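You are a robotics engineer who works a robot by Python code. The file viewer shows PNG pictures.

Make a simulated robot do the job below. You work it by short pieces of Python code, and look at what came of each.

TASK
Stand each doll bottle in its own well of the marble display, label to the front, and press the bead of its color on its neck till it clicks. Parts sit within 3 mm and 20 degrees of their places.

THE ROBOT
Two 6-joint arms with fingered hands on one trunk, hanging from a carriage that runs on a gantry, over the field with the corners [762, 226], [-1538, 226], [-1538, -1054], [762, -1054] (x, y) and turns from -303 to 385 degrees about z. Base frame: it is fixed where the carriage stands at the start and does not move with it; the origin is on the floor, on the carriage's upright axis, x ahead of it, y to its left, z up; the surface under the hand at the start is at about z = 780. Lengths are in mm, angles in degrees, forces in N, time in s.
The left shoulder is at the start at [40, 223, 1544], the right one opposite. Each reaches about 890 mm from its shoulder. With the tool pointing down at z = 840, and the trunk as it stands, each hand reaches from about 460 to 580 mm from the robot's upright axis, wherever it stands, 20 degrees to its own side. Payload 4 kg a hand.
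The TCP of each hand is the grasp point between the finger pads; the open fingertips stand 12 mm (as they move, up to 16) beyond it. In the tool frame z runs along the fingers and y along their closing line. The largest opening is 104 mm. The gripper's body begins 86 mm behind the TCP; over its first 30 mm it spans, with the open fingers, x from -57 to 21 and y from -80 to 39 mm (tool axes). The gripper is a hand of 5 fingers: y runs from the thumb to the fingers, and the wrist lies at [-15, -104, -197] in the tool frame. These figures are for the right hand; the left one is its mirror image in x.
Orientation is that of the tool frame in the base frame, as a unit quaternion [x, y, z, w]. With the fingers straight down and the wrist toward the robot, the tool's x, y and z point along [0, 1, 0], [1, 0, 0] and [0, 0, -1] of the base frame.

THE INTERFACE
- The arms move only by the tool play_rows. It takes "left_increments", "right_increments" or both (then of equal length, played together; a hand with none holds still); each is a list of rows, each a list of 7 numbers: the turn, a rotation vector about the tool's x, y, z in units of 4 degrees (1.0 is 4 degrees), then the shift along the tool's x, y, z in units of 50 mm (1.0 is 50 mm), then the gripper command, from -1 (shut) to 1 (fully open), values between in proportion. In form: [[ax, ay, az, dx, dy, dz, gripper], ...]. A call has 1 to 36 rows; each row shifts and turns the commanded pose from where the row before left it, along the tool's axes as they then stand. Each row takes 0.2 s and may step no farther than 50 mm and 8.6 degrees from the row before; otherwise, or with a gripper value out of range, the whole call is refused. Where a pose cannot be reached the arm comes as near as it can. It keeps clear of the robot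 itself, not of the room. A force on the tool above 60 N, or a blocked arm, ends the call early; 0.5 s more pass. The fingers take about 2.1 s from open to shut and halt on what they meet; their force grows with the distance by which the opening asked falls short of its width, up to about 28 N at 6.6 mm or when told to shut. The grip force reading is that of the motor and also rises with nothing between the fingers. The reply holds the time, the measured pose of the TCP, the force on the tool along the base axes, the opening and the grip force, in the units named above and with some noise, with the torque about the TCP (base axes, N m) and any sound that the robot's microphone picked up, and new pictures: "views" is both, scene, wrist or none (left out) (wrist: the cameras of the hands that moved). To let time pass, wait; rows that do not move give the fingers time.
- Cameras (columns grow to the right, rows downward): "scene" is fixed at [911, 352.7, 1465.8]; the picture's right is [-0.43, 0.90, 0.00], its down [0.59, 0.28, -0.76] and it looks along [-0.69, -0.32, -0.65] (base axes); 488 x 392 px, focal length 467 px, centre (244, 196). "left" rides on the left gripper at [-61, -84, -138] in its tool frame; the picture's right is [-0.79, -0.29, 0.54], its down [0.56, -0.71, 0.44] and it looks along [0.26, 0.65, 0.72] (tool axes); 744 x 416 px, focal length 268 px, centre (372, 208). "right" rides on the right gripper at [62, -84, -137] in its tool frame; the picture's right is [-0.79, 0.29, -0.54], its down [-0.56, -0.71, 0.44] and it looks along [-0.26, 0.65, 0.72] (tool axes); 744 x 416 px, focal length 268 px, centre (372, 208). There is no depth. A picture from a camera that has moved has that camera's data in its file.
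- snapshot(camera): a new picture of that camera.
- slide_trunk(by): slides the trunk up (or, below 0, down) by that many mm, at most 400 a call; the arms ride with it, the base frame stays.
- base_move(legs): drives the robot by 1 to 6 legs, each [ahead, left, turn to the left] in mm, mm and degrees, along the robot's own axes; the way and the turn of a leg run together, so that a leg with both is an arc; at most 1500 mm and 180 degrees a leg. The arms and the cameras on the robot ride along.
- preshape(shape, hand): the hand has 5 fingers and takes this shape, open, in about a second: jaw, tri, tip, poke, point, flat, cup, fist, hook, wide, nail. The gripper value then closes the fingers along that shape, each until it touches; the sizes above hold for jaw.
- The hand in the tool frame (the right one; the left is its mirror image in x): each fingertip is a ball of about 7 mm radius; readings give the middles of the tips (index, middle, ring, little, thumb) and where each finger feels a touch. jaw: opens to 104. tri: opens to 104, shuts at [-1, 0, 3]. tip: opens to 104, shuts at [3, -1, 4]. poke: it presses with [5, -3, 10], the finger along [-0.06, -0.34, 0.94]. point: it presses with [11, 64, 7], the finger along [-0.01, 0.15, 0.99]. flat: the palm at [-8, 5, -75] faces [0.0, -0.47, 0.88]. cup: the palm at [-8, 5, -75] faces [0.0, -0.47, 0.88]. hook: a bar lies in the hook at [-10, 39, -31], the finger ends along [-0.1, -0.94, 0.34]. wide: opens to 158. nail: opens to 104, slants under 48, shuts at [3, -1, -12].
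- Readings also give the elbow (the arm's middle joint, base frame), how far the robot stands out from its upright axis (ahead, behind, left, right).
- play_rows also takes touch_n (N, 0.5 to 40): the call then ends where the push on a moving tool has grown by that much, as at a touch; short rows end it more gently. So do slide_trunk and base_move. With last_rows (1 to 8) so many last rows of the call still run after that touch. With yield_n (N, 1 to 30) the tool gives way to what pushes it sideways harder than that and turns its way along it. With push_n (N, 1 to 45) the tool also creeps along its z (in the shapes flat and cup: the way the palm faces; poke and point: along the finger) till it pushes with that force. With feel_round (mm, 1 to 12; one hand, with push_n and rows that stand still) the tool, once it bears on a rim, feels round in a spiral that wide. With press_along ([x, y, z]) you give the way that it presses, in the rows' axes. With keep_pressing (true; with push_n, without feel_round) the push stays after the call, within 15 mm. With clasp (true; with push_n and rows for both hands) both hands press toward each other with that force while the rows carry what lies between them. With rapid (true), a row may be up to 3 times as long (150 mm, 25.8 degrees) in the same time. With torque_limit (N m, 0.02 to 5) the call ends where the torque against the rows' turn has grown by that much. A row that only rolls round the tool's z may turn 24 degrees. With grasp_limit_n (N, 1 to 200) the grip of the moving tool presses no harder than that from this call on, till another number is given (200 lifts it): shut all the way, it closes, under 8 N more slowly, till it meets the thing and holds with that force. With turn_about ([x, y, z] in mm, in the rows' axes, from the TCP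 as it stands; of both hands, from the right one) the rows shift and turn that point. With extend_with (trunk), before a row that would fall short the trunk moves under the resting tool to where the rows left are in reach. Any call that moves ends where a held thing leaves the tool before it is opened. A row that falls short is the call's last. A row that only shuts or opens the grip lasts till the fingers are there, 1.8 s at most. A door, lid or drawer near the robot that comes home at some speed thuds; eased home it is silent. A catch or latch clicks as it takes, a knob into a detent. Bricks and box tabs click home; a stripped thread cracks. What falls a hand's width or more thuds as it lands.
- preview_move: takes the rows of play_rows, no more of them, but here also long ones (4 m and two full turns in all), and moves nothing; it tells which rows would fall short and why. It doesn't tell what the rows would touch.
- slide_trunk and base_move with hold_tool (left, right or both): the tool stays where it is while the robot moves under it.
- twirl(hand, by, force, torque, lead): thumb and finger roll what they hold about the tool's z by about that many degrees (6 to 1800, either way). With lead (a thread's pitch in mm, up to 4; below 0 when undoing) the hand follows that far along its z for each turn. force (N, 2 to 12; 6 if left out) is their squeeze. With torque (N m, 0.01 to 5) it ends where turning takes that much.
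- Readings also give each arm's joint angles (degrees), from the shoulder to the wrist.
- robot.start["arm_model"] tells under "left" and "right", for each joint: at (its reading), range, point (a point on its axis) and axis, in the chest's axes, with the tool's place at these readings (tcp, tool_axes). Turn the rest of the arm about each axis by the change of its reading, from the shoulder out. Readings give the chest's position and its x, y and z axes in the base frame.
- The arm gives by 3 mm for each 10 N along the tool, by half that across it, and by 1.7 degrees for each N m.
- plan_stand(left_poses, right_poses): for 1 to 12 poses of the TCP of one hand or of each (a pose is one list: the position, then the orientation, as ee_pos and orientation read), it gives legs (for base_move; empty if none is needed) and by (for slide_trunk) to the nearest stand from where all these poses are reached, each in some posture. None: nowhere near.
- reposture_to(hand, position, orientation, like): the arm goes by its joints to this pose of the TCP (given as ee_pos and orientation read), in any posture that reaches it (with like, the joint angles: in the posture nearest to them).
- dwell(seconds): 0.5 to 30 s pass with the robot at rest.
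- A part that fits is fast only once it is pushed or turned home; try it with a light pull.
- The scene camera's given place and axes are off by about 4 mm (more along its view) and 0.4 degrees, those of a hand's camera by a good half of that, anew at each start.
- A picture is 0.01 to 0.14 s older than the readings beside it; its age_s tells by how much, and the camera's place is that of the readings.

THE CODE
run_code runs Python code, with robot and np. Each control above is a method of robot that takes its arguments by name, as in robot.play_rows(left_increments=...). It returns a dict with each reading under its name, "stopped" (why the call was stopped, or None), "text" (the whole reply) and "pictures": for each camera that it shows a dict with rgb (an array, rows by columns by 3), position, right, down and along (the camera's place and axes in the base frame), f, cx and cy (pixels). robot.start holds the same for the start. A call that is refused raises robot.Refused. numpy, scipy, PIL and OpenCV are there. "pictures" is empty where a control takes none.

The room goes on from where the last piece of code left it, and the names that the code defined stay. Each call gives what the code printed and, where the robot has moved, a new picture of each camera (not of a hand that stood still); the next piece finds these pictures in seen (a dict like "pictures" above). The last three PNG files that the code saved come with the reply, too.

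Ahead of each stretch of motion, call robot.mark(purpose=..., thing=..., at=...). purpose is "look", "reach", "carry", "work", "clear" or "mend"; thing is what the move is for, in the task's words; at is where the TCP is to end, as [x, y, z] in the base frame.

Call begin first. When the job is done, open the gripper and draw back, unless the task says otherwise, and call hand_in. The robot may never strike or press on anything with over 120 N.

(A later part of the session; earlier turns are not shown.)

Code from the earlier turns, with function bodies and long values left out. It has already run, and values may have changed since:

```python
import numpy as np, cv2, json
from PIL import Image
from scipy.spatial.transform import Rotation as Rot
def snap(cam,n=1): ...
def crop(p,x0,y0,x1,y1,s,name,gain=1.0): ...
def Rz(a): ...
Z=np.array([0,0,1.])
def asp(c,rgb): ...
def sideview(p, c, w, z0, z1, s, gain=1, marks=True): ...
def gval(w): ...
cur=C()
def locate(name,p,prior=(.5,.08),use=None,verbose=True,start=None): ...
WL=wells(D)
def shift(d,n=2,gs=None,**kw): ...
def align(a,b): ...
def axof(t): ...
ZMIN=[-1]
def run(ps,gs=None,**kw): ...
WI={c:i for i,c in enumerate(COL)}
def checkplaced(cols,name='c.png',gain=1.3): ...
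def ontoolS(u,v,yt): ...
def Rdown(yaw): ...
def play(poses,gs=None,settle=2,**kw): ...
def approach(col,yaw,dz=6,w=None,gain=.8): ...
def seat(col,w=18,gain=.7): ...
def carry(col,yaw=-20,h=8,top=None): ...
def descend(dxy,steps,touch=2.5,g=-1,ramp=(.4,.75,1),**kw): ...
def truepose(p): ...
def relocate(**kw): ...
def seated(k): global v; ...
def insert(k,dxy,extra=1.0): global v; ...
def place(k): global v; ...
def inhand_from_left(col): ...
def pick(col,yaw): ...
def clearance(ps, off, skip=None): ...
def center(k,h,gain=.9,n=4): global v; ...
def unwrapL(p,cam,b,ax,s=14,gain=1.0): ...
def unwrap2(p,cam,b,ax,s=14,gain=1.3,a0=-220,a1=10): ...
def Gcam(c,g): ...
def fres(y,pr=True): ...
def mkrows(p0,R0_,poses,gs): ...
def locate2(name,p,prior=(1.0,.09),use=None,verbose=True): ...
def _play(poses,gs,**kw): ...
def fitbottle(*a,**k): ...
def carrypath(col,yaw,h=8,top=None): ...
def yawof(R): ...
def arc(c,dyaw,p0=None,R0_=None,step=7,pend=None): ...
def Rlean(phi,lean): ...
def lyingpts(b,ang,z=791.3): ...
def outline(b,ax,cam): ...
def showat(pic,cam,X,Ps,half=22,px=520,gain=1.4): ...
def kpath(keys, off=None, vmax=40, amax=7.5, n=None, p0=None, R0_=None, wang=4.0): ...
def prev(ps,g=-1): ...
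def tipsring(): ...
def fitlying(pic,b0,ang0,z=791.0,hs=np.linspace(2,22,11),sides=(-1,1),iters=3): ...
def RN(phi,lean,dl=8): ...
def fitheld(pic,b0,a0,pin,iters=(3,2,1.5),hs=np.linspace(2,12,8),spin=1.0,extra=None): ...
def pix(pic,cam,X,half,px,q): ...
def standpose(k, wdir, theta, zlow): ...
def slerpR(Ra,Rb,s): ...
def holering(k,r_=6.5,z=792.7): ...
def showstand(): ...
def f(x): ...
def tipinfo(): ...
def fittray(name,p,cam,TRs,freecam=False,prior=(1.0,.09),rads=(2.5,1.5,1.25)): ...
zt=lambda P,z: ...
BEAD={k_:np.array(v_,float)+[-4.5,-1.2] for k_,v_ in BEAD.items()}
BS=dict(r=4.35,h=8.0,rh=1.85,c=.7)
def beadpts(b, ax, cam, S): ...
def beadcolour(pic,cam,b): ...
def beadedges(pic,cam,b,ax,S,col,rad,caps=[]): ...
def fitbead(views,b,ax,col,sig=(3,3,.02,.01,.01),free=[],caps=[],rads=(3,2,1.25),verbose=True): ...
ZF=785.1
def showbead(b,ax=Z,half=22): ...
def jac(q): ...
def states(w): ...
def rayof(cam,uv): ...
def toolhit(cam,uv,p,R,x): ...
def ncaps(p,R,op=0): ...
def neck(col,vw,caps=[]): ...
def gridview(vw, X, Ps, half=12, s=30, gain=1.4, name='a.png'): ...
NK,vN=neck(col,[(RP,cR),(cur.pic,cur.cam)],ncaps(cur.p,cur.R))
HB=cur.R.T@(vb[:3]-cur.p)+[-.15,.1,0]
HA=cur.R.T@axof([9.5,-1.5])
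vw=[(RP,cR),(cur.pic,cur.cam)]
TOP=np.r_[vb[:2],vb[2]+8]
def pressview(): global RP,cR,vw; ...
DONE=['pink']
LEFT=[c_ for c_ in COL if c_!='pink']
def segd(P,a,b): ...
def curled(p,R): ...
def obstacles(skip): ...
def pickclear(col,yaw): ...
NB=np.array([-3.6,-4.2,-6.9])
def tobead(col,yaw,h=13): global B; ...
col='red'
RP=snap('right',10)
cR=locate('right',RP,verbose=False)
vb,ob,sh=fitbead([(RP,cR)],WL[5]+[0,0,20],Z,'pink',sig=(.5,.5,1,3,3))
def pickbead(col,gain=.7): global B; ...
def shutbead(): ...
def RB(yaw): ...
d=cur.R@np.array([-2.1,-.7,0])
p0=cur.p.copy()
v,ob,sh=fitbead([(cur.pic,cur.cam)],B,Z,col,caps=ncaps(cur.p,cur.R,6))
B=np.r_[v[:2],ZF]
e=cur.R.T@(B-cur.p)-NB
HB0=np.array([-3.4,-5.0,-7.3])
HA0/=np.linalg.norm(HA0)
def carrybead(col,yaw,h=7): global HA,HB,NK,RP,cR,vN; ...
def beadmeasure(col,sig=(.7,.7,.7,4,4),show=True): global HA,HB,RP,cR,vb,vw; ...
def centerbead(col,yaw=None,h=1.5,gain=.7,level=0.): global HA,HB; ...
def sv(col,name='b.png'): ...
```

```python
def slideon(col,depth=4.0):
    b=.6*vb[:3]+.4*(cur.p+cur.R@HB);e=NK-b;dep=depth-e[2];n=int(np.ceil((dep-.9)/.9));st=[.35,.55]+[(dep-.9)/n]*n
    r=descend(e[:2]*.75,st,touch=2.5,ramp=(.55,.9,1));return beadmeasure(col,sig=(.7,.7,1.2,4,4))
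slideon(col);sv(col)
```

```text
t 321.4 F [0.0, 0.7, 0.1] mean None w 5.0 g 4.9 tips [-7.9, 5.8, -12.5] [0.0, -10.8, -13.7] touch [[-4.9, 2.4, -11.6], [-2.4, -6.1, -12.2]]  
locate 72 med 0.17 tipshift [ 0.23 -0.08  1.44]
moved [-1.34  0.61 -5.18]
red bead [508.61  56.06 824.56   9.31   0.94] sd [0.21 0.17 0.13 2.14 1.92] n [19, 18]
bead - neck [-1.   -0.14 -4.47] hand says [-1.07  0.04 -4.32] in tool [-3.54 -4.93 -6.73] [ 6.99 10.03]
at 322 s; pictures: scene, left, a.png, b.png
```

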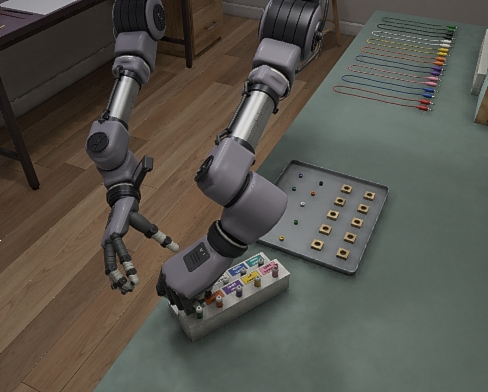

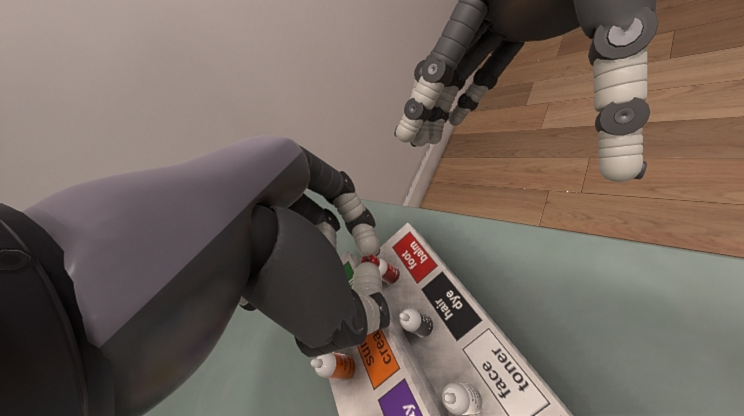

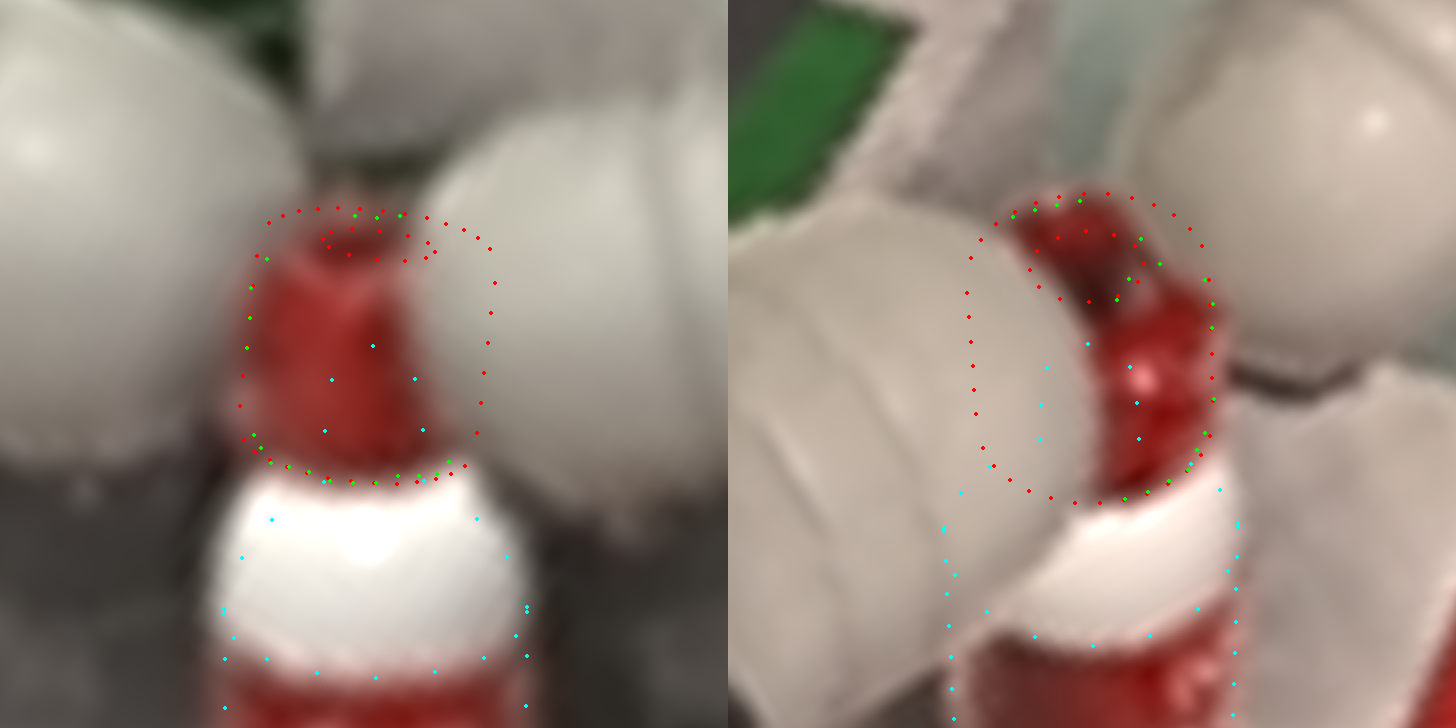

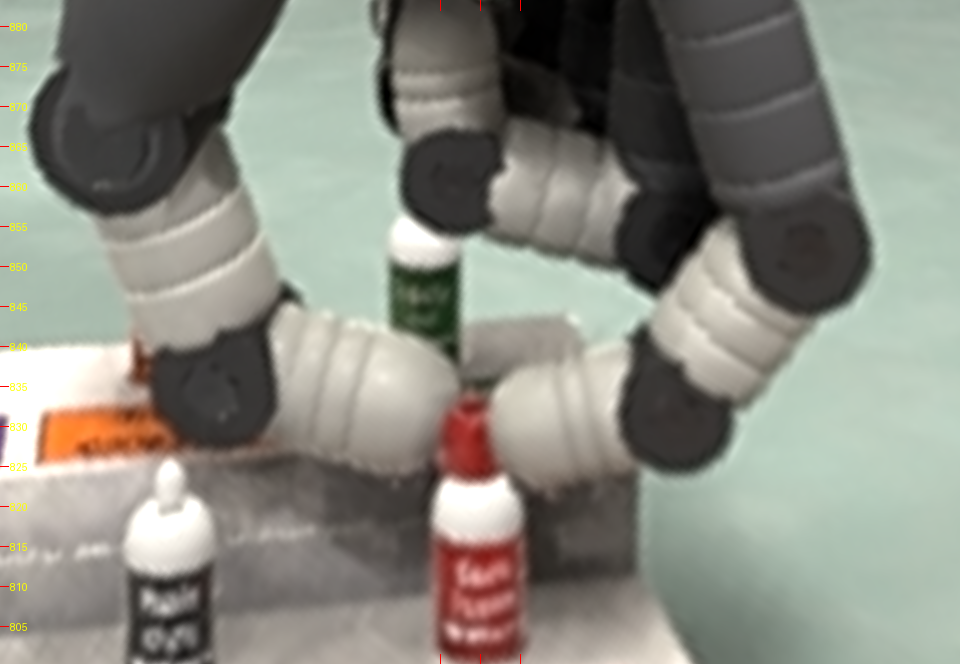

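```python
PR=np.array([-3.2,-5.3,-6.8])
def overbead(col):
    global TOP
    TOP=NK+[0,0,-4.6+8];c0=cur.p+cur.R@PR;d=TOP+[0,0,3.2]-c0;p0=cur.p.copy()
    ps=[(p0,cur.R)]+[(p0+np.r_[d[:2]*a_*.8,d[2]*b_],cur.R) for a_,b_ in [(.2,.2),(.5,.6),(.85,.92),(1,1),(1,1)]]
    r=play(ps,[gval(15)]*5+[-1],settle=0,grasp_limit_n=5);relocate();e=cur.p+cur.R@PR-TOP;print('press point - top',e,'tool',cur.R.T@e);pressview()
    return r['left_grip_width']<1.5 and np.linalg.norm(e[:2])<2.2 and e[2]>-.5,e
def press(col,e,n=8,rows=6):
    dn=(cur.R.T@np.array([0,0,-1.])).tolist();p0=cur.p.copy();d=np.r_[-e[:2]*.6,0] if np.linalg.norm(e[:2])>1 else np.zeros(3)
    robot.mark(purpose='work',thing='press the '+col+' bead till it clicks',at=(cur.p-[0,0,e[2]+1.3]).tolist())
    r=play([(p0+d*min(1,(i+1)/2),cur.R) for i in range(rows)],-1,push_n=n,press_along=dn);relocate();print('moved',cur.p-p0);tipinfo();pressview()
    return 'snap' in r['text'] or 'click' in r['text']
ok,e=overbead(col)
if ok: print('snapped',press(col,e))
```

```text
t 324.8 F [0.6, 0.1, -0.4] mean None w 0.0 g 5.1 tips [-5.9, 1.7, -11.3] [-1.6, -8.6, -13.4] touch []  
locate 84 med 0.24 tipshift [-0.07  0.72  0.03]
press point - top [1.51 0.24 3.33] tool [ 1.19  1.18 -3.26]
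t 326.4 F [-1.7, -0.2, 6.7] mean [-1.48, -0.29, 8.15] w 0.0 g 4.6 tips [-5.6, 2.0, -12.2] [-1.1, -6.6, -14.6] touch []  ['heard: snap']
locate 76 med 0.17 tipshift [-0.07  0.88 -0.03]
moved [ 1.09  0.07 -4.72]
index [-5.6, 2.0, -12.2] [513.7  51.7 837.7]
thumb [-1.1, -6.6, -14.6] [510.2  60.9 839.5]
snapped True
at 326 s; pictures: scene, left, a.png
```

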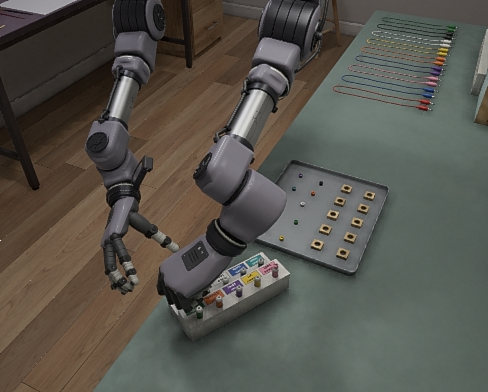

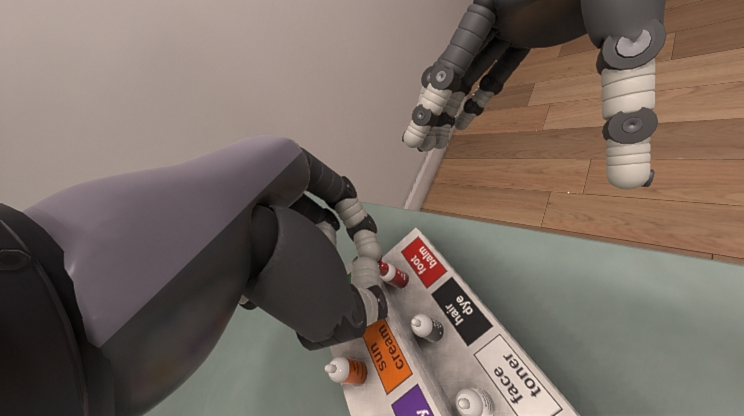

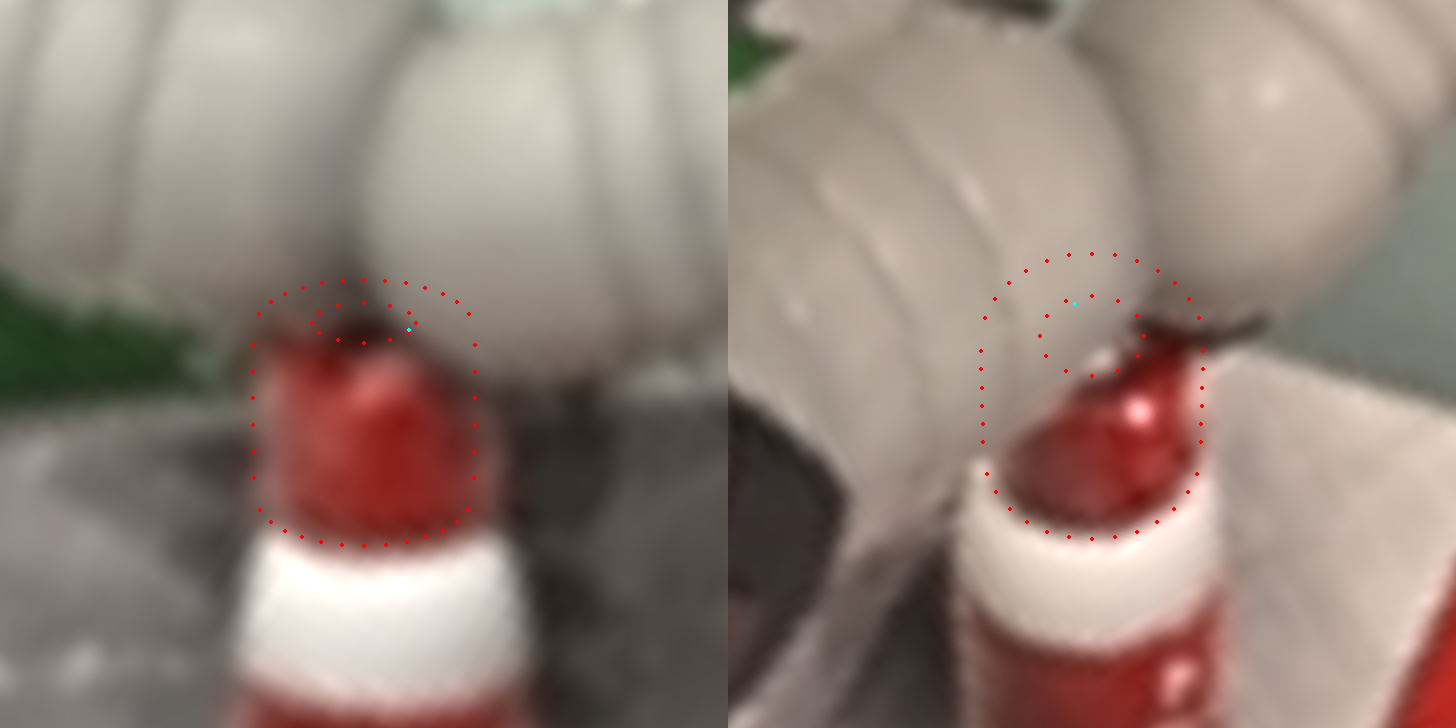

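```python
def finished(col):
    DONE.append(col);LEFT.remove(col)
def beadcheck(cols):
    RP=snap('right',10);cR=locate('right',RP,verbose=False);ZMIN[0]=0
    for c_ in cols:
        v_,ob,sh=fitbead([(RP,cR)],WL[WI[c_]]+[0,0,20.5],Z,c_,sig=(.5,.5,1,3,3),verbose=False);print(c_,'bead - well',v_[:3]-WL[WI[c_]])
    checkplaced(cols);ZMIN[0]=0
def tobead(col,yaw,h=13):
    global B
    ZMIN[0]=0;Rg=RB(yaw);B=np.r_[BEAD[col],ZF];c0=cur.p+cur.R@NB;cg=B+[0,0,h];dirn=(cg-c0)*[1,1,0];L_=np.linalg.norm(dirn);dirn/=L_
    top=max(c0[2]+19,864);s1=max(60,(c0[0]-350)/max(.3,-dirn[0]));s1=min(s1,L_-45)
    keys=[(c0+[0,0,12],cur.R),(zt(c0+dirn*7,c0[2]+.78*(top-c0[2])),cur.R),(zt(c0+dirn*32,top),slerpR(cur.R,Rg,.25)),(zt(c0+dirn*s1,top-5),slerpR(cur.R,Rg,.7)),(cg-dirn*12+[0,0,16],Rg),(cg,Rg)]
    ps=kpath(keys,off=NB,vmax=38);cl=clearance(ps[3:],NB);print('rows',len(ps),'clearance',cl,'pick clearance',pickclear(col,yaw))
    robot.mark(purpose='reach',thing=col+' bead',at=(B-Rg@NB).tolist())
    r=run(ps,[cur.g]*3+[gval(19)]*(len(ps)-3))
    v,ob,sh=fitbead([(cur.pic,cur.cam)],B,Z,col,caps=ncaps(cur.p,cur.R,7),rads=(4,2.5,1.5,1.25));print('bead moved',v[:2]-B[:2],'err tool',cur.R.T@(v[:3]-cur.p)-NB)
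    showbead(v[:3]);return v
finished('red');col='black';v=tobead(col,-48);beadcheck(['red'])
```

```text
rows 19 clearance 34.51348544623443 pick clearance 5.7408191549717635
t 330.7 F [-0.6, 0.3, 0.7] mean [0.0, 0.11, 0.1] w 17.9 g 0.1 tips [-7.0, 16.3, -11.8] [-0.2, -17.5, -13.2] touch []  
locate 46 med 0.07 tipshift [ 0.21  0.26 -1.43]
true err [-2.8  -0.58 -1.57]
black bead [ 80.22 153.05 785.1   -0.    -0.  ] sd [0.08 0.07 0.02 0.01 0.01] n [28]
bead moved [ 0.16 -0.06] err tool [ 2.58  1.21 11.46]
red bead - well [ 0.39 -0.05 20.17]
red foot - well [ 0.1  -0.04 -9.27] tilt [0.77 0.3 ]
at 331 s; pictures: scene, left, a.png, c.png
```

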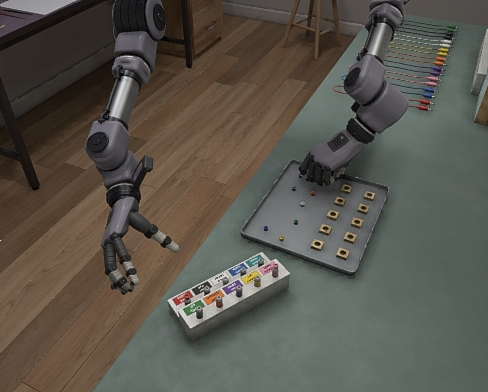

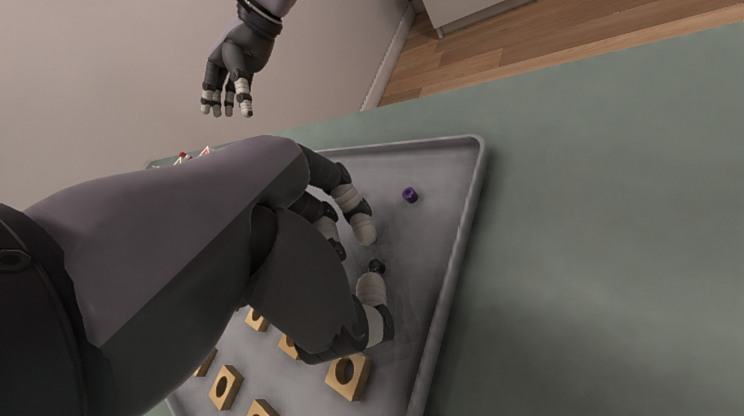

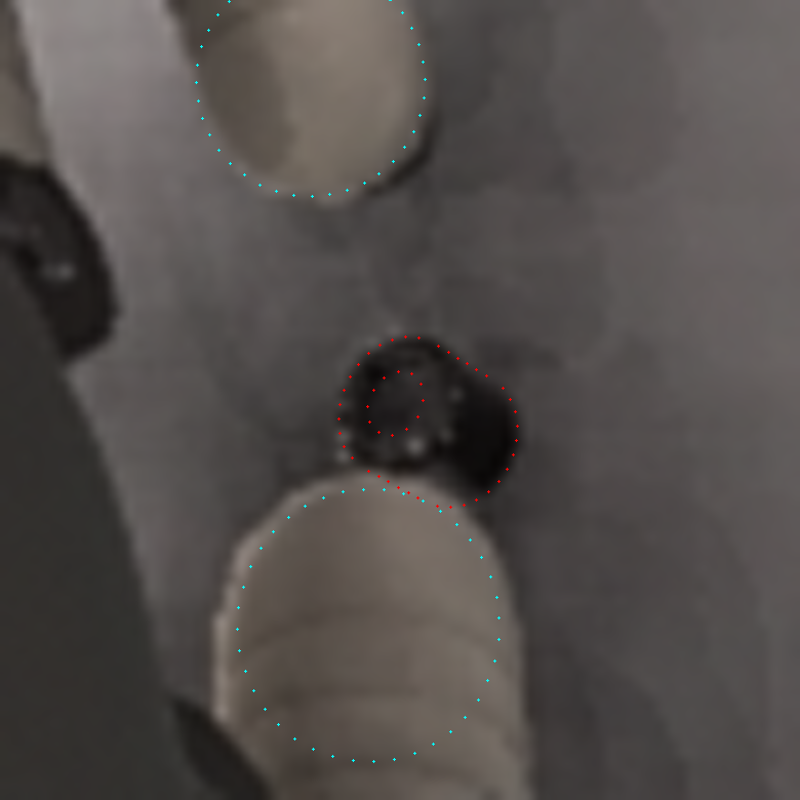

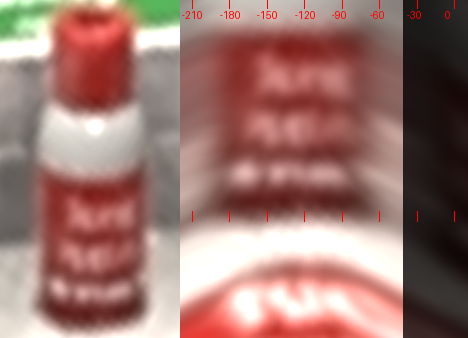

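```python
def pickbead(col,gain=.85):
    global B
    ZMIN[0]=0
    v,ob,sh=fitbead([(cur.pic,cur.cam)],B,Z,col,caps=ncaps(cur.p,cur.R,7),rads=(4,2.5,1.5,1.25),verbose=False);B=np.r_[v[:2],ZF]
    e=B-(cur.p+cur.R@(NB+[.2,0,0]));dep=-e[2]+1.2;tail=[1,.8,.7,.6,.5];n=int(np.ceil((dep-sum(tail))/2.4));st=[(dep-sum(tail))/n]*n+tail
    r=descend(e[:2]*gain,st,touch=1.8,g=cur.g,ramp=(.45,.85,1));tipinfo()
    return trybead(col)
def trybead(col):
    global B
    v,ob,sh=fitbead([(cur.pic,cur.cam)],B,Z,col,caps=ncaps(cur.p,cur.R,7));B=np.r_[v[:2],ZF];e=cur.R.T@(B-cur.p)-NB;print('err tool',e)
    if not(-.7<e[0]<1.3 and abs(e[1])<2.6 and e[2]<1.6): showbead(B);return False
    return shutbead()
def nudge(col):
    e=cur.R.T@(B-cur.p)-NB-[.2,0,0];d=cur.R@(e*[.85,.6,0]);d[2]=0;p0=cur.p.copy();dz=min(0,-max(0,e[2]-.5))
    r=play([(p0+d*.3+[0,0,.7],cur.R),(p0+d*.75+[0,0,.7],cur.R),(p0+d+[0,0,.3+dz*.6],cur.R),(p0+d+[0,0,dz],cur.R)],cur.g,touch_n=2);relocate();return trybead(col)
ok=pickbead(col);print(ok)
```

```text
t 332.6 F [-0.1, -0.3, 0.6] mean None w 18.9 g 0.1 tips [-7.0, 16.3, -11.8] [-0.4, -16.9, -13.3] touch [[-5.1, -13.0, -4.9]] STOP:stopped in row 7 (left hand): the force on the tool changed by as much as was asked; the commanded pose now lies on the row's line, as far along as the tool got 
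locate 35 med 0.07 tipshift [-0.36  0.87  0.09]
moved [  2.72   0.77 -10.8 ]
index [-7.0, 16.3, -11.8] [ 89.3 137.8 792.2]
thumb [-0.4, -16.9, -13.3] [ 71.9 166.9 792.6]
touch4 [-5.1, -13.0, -4.9] [ 71.2 160.6 784.3]
black bead [ 80.15 153.32 785.1   -0.    -0.  ] sd [0.08 0.07 0.02 0.01 0.01] n [33]
err tool [0.13 0.07 0.63]
t 334.6 F [-0.6, 0.1, 0.6] mean [-0.31, -0.23, 2.9] w 3.9 g 5.4 tips [-6.4, 7.3, -11.5] [-0.9, -11.8, -12.9] touch [[-2.9, 2.4, -9.7], [-0.7, -5.7, -12.2]]  
locate 35 med 0.07 tipshift [-0.2  -0.01  0.13]
moved [-0.29 -0.1  -0.73]
index [-6.4, 7.3, -11.5] [ 83.4 144.8 790.9]
thumb [-0.9, -11.8, -12.9] [ 74.7 162.6 791.6]
touch0 [-2.9, 2.4, -9.7] [ 82.8 150.7 788.9]
touch4 [-0.7, -5.7, -12.2] [ 78.9 158.2 791.1]
True
at 335 s; pictures: scene, left, a.png
```

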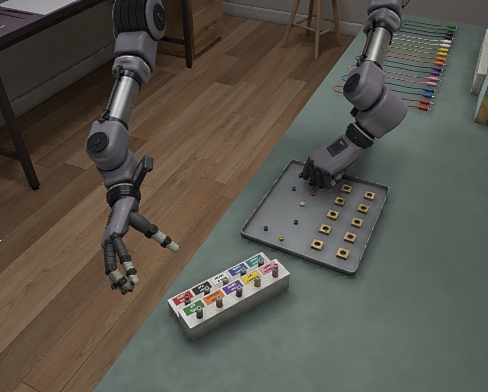

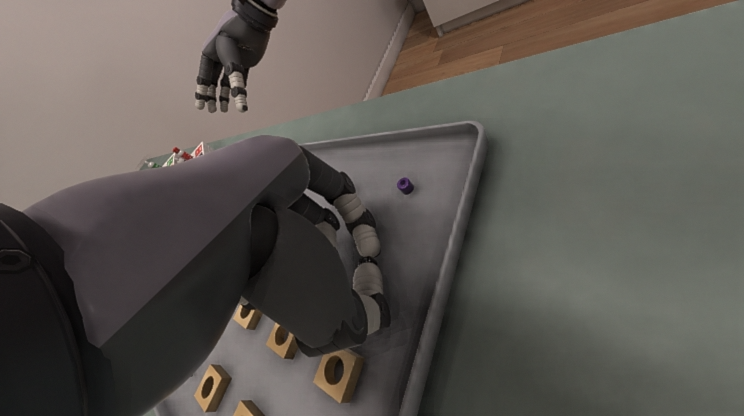

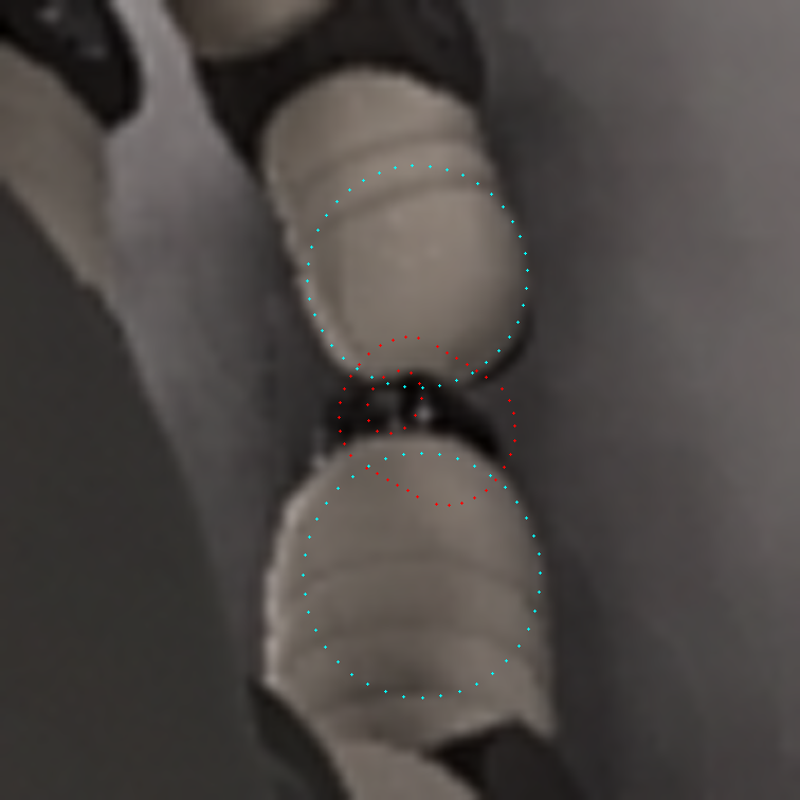

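```python
def liftcheck(col):
    LG=cur.pic;p0=cur.p.copy();k=WI[col]
    robot.mark(purpose='carry',thing=col+' bead to the neck of its bottle',at=(WL[k]+[0,0,21.5]-Rdown(-42)@HB0).tolist())
    r=play([(p0+[0,0,z],cur.R) for z in (1.2,3,4.5)],-1,settle=2);relocate();tipinfo()
    Image.fromarray(np.hstack([crop(p_,345,235,395,285,14,None,1.7) for p_ in (LG,cur.pic)])).save('a.png');return r
r=liftcheck(col)
```

```text
t 335.6 F [0.1, 0.2, -0.2] mean [-0.15, -0.26, 0.01] w 5.0 g 2.7 tips [-6.8, 7.0, -12.5] [0.0, -10.7, -14.5] touch [[-2.9, 2.6, -11.5], [0.2, -4.9, -12.8]]  
locate 43 med 0.12 tipshift [ 0.14 -0.33 -0.3 ]
index [-6.8, 7.0, -12.5] [ 82.3 145.  796. ]
thumb [0.0, -10.7, -14.5] [ 75.4 162.7 797.4]
touch0 [-2.9, 2.6, -11.5] [ 82.3 150.8 794.9]
touch4 [0.2, -4.9, -12.8] [ 79.5 158.5 795.9]
at 336 s; pictures: scene, left, a.png
```

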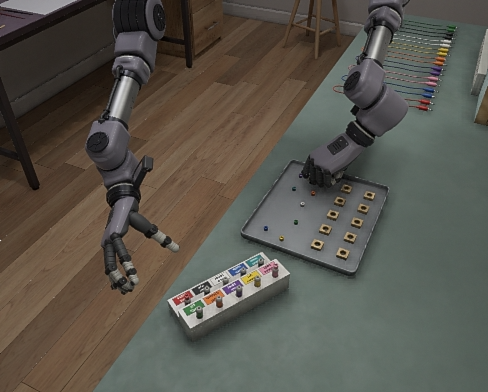

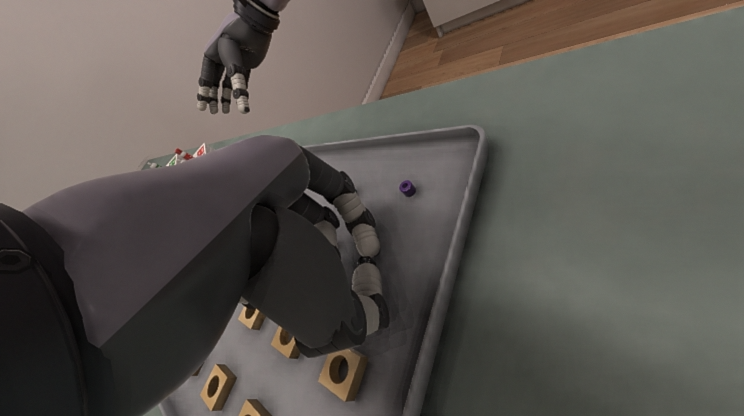

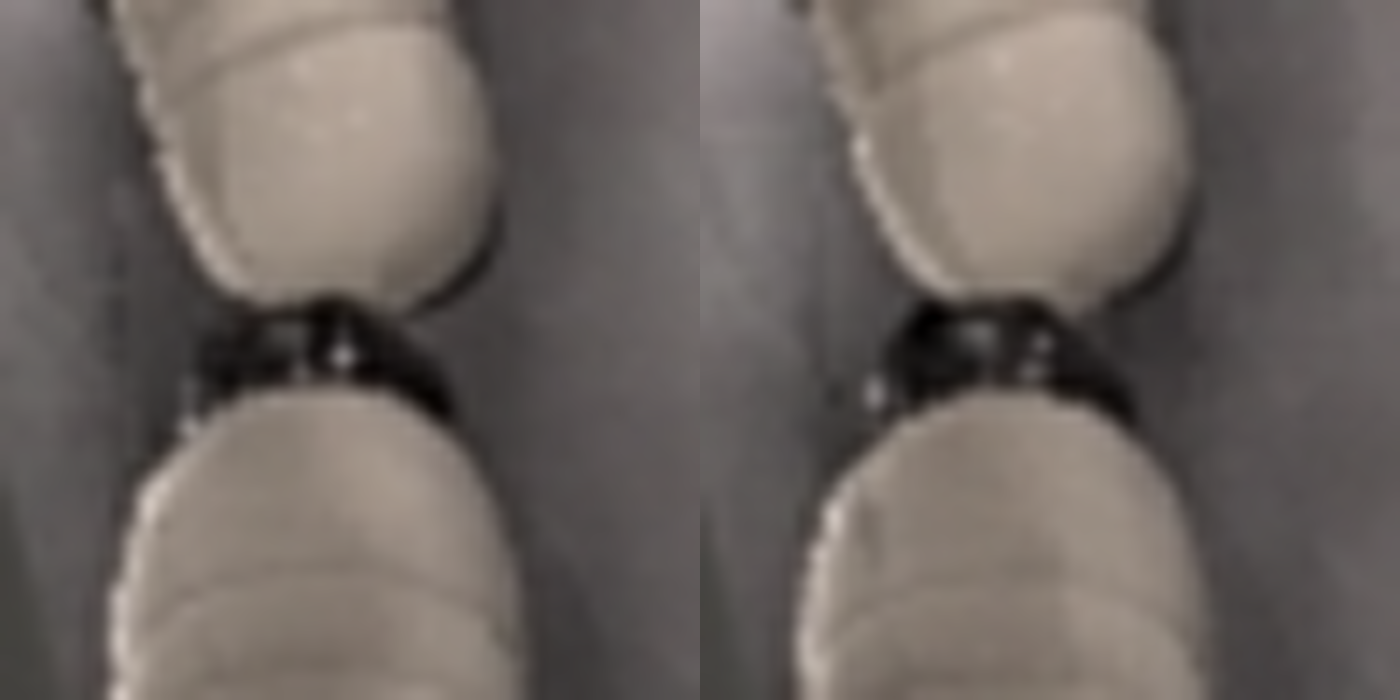

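```python
robot.mark(purpose='mend',thing='black bead, centre the pinch',at=(B-cur.R@NB).tolist())
r=descend([0,0],[1.6,1.4,1,.7,.6,.5,.4],touch=1.6)
r=shift([0,0,0],1,gval(17));ZMIN[0]=0
v,ob,sh=fitbead([(cur.pic,cur.cam)],B+cur.R@[1.2,0,0],Z,col,caps=ncaps(cur.p,cur.R,6),rads=(4,3,2,1.25));B=np.r_[v[:2],ZF];showbead(B);tipinfo()
print('err tool',cur.R.T@(B-cur.p)-NB)
```

```text
t 337.4 F [-0.5, 0.0, -0.2] mean None w 5.4 g 2.9 tips [-6.8, 7.0, -12.5] [0.0, -10.7, -14.5] touch [[-3.3, 2.7, -10.9], [0.2, -4.9, -12.9]] STOP:stopped in row 6 (left hand): the force on the tool changed by as much as was asked; the commanded pose now lies on the row's line, as far along as the tool got 
locate 35 med 0.11 tipshift [-0.25  0.21 -0.55]
moved [ 0.52  0.2  -4.56]
t 338.7 F [0.0, -0.3, 0.3] mean [0.13, -0.05, 0.67] w 17.1 g 0.1 tips [-7.4, 13.3, -13.0] [0.0, -18.1, -14.0] touch []  
locate 33 med 0.11 tipshift [-0.11  0.17 -0.42]
moved [-0.03  0.08  0.08] asked [0 0 0]
black bead [ 81.26 155.07 785.1   -0.    -0.  ] sd [0.08 0.08 0.02 0.01 0.01] n [31]
index [-7.4, 13.3, -13.0] [ 86.6 140.2 792.3]
thumb [0.0, -18.1, -14.0] [ 70.9 168.5 792.2]
err tool [ 2.16  0.17 -0.43]
at 339 s; pictures: scene, left, a.png
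```

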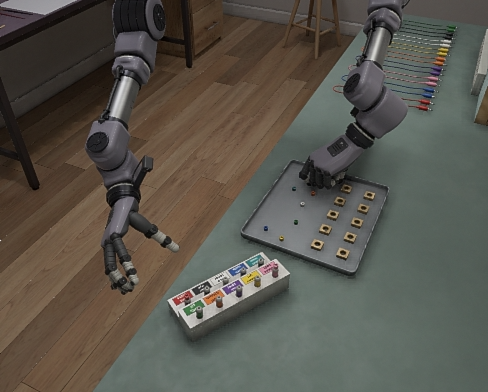

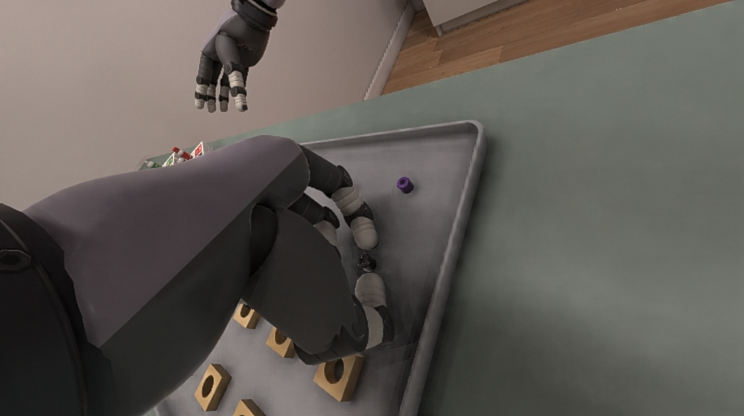

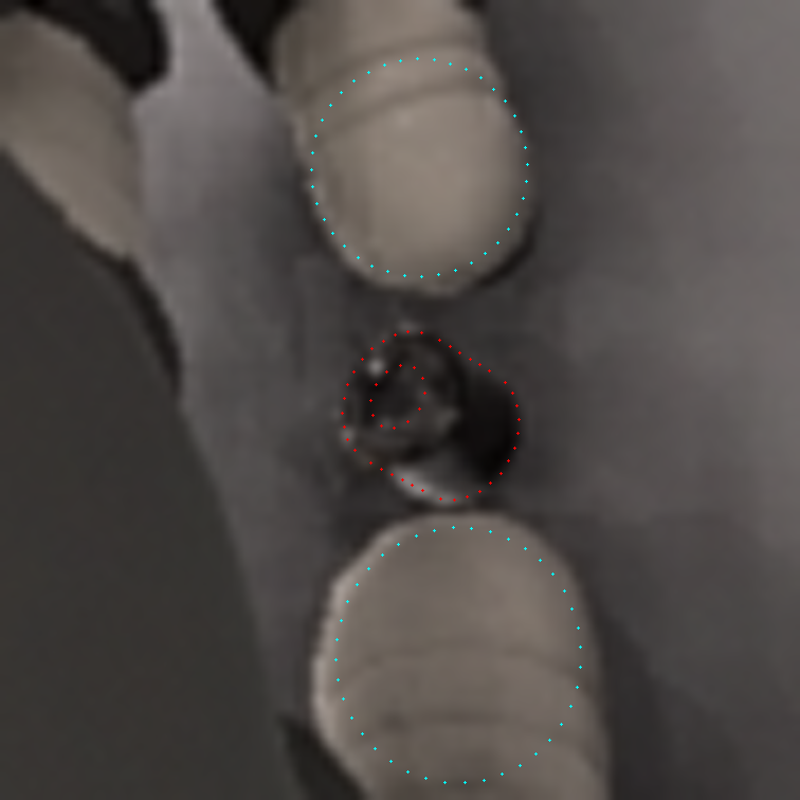

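```python
NB=np.array([-4.15,-4.6,-6.9])
def effx(e): return e[0]+.28*e[1]
def shutbead():
    p0=cur.p.copy();dn=(cur.R.T@np.array([0,0,-1.])).tolist()
    r=play([(cur.p,cur.R)]*2,[-1]*2,push_n=1.5,press_along=dn,grasp_limit_n=3.5);relocate();print('moved (tool)',cur.R.T@(cur.p-p0));tipinfo();showbead(B)
    return r['left_grasp_force']>2.3 and r['left_grip_width']>2.5
def trybead(col):
    global B
    v,ob,sh=fitbead([(cur.pic,cur.cam)],B,Z,col,caps=ncaps(cur.p,cur.R,7));B=np.r_[v[:2],ZF];e=cur.R.T@(B-cur.p)-NB;print('err tool',e,'eff',effx(e))
    if not(-.7<effx(e)<.8 and abs(e[1])<2.6 and e[2]<1.4): showbead(B);return False
    return shutbead()
def nudge(col):
    e=cur.R.T@(B-cur.p)-NB;d=cur.R@(e*[.9,.7,0]);d[2]=0;p0=cur.p.copy();dz=min(0,-max(0,e[2]-.3))
    r=play([(p0+d*.3+[0,0,.7],cur.R),(p0+d*.75+[0,0,.7],cur.R),(p0+d+[0,0,.3+dz*.6],cur.R),(p0+d+[0,0,dz],cur.R)],cur.g,touch_n=2);relocate();return trybead(col)
ok=nudge(col);print(ok)
```

```text
t 339.6 F [-0.1, 0.1, 1.4] mean None w 17.3 g 0.1 tips [-7.0, 14.1, -12.2] [-0.1, -17.1, -13.0] touch [[-3.9, -12.7, -4.7]]  
locate 39 med 0.08 tipshift [-0.22  0.86 -0.28]
black bead [ 81.27 154.63 785.1   -0.     0.  ] sd [0.08 0.07 0.02 0.01 0.01] n [37]
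err tool [0.27 0.29 0.5 ] eff 0.35155108029844073
t 341.1 F [-1.0, -1.2, 2.0] mean [-0.39, 0.07, 2.22] w 4.2 g 3.4 tips [-6.3, 6.6, -12.2] [-0.2, -11.8, -13.4] touch [[-4.9, 3.6, -10.8], [-3.3, -6.6, -10.4]]  
locate 38 med 0.09 tipshift [-0.07  0.97 -0.46]
moved (tool) [0.01 0.21 0.67]
index [-6.3, 6.6, -12.2] [ 85.  146.7 791.5]
thumb [-0.2, -11.8, -13.4] [ 77.2 164.5 792.1]
touch0 [-4.9, 3.6, -10.8] [ 84.1 149.9 790. ]
touch4 [-3.3, -6.6, -10.4] [ 78.4 158.5 789.3]
True
at 341 s; pictures: scene, left, a.png
```

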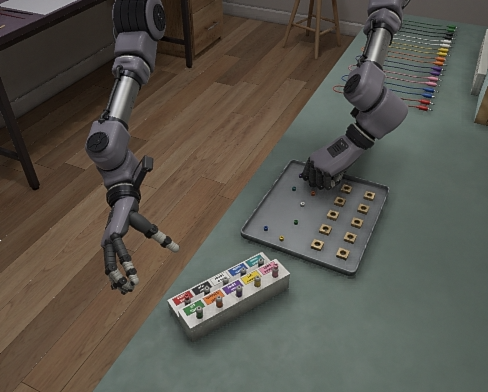

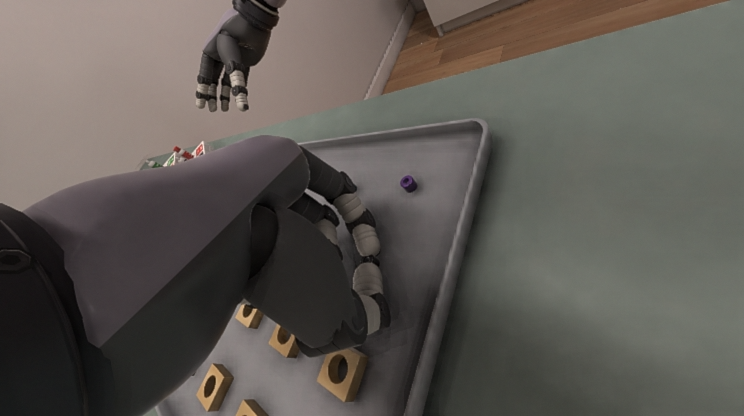

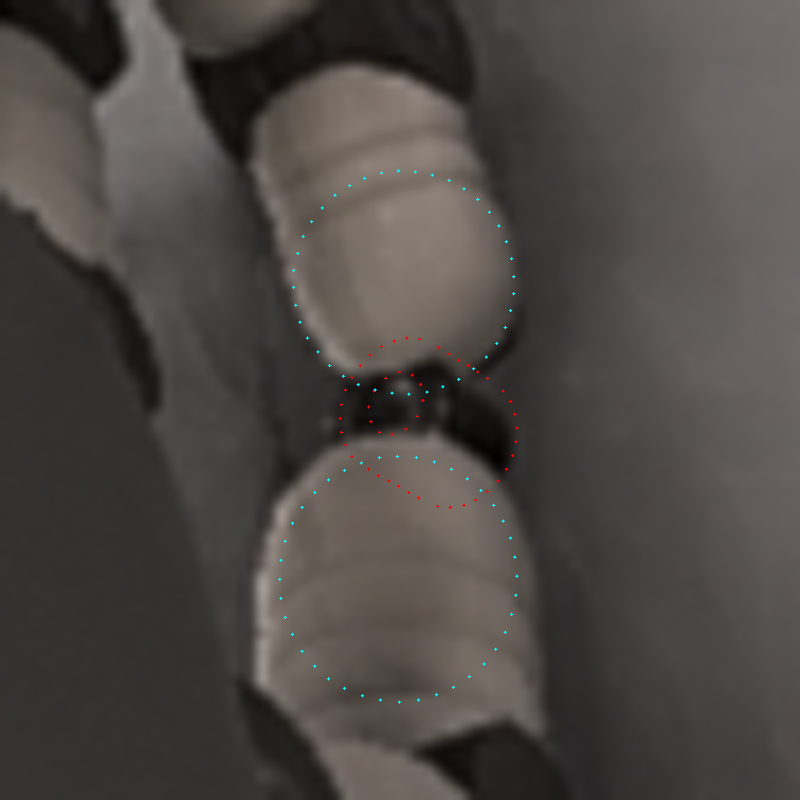

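```python
HB0=np.array([-3.6,-4.9,-6.9]);carrybead(col,-42);tipinfo()
```

```text
rows 18
t 345.3 F [0.6, 0.0, -1.1] mean [0.18, 0.07, -0.45] w 4.0 g 3.7 tips [-6.3, 6.6, -12.2] [-0.2, -11.8, -13.4] touch [[-4.7, 2.1, -12.3], [-2.0, -6.0, -12.3]]  
locate 84 med 0.2 tipshift [-0.07 -1.36  0.6 ]
true err [-2.06 -0.2   0.57]
neck tip - well [-0.34 -0.14 25.87] tilt [-0.99 -0.63] n [36, 38]
black bead [475.31  75.31 835.54   0.9    5.73] sd [0.19 0.15 0.12 2.62 2.  ] n [19, 13]
bead - neck [-1.1   0.34  6.4 ] hand says [-1.7  -0.09  7.72] in tool [-2.88 -4.83 -5.58] [4.93 0.54]
index [-6.3, 6.6, -12.2] [479.2  67.1 843.7]
thumb [-0.2, -11.8, -13.4] [469.5  83.9 843.7]
touch0 [-4.7, 2.1, -12.3] [476.9  71.3 843.5]
touch4 [-2.0, -6.0, -12.3] [472.7  78.7 843. ]
at 345 s; pictures: scene, left, a.png
```

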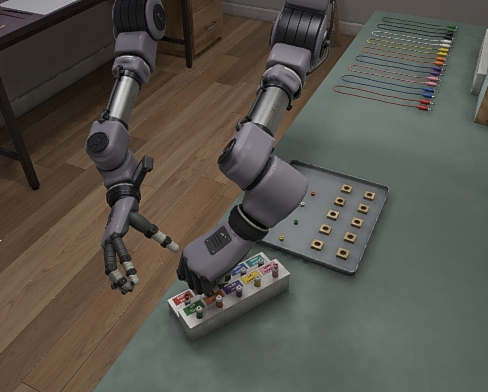

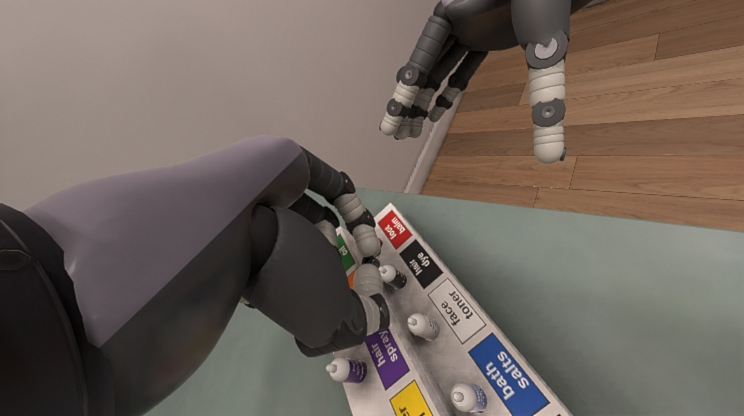

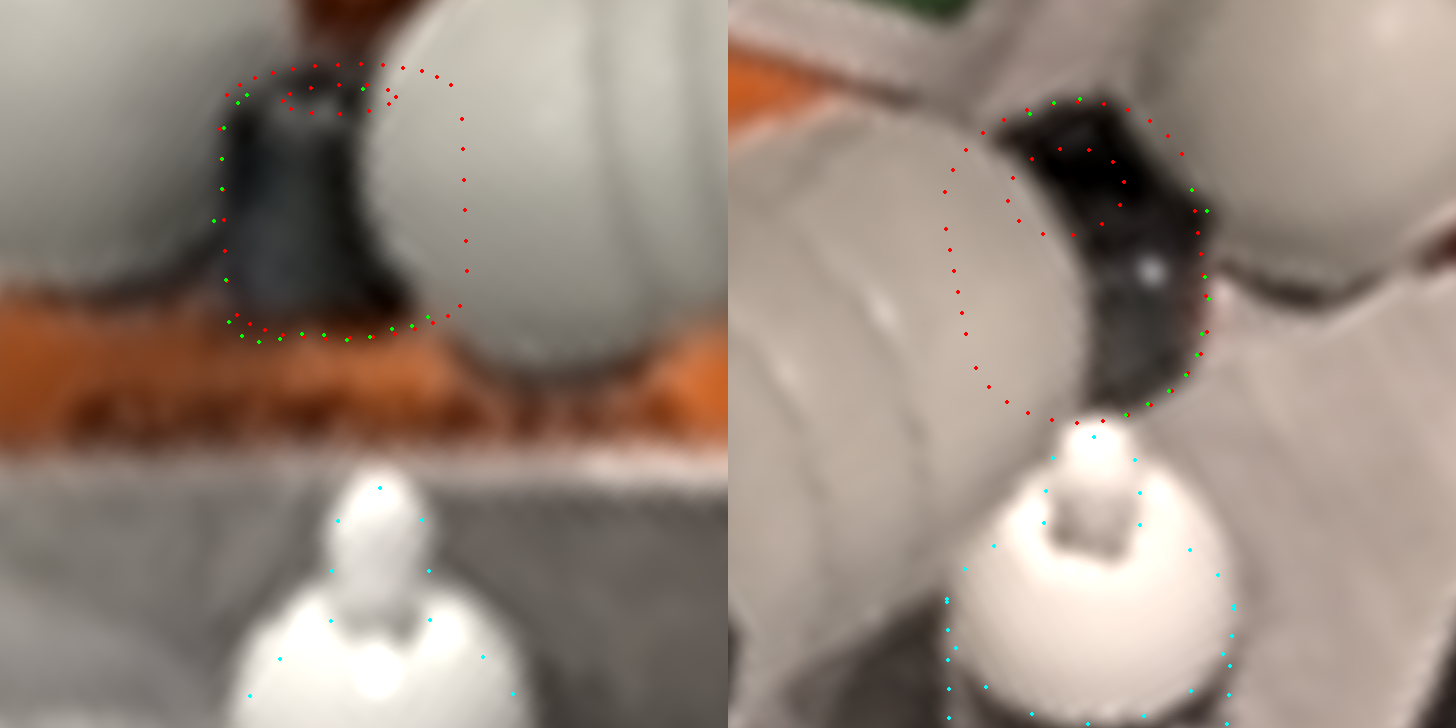

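```python
centerbead(col,None,h=1.6)
```

```text
t 346.5 F [0.4, 0.4, 0.1] mean None w 4.0 g 3.3 tips [-6.3, 6.6, -12.2] [-0.2, -11.8, -13.4] touch [[-4.7, 2.3, -12.2], [-1.7, -5.6, -13.6]]  
locate 70 med 0.19 tipshift [-0.56  0.78  0.02]
[24.0, -6.2, 0.0, 56.7, 30.0, -56.7, -62.1]
black bead [477.6   73.47 830.     2.8    7.7 ] sd [0.16 0.12 0.1  2.04 1.71] n [19, 13]
bead - neck [ 1.19 -1.49  0.87] hand says [ 0.8  -1.41  1.4 ] in tool [-2.86 -4.53 -5.36] [7.64 0.61]
at 347 s; pictures: scene, left, a.png
```

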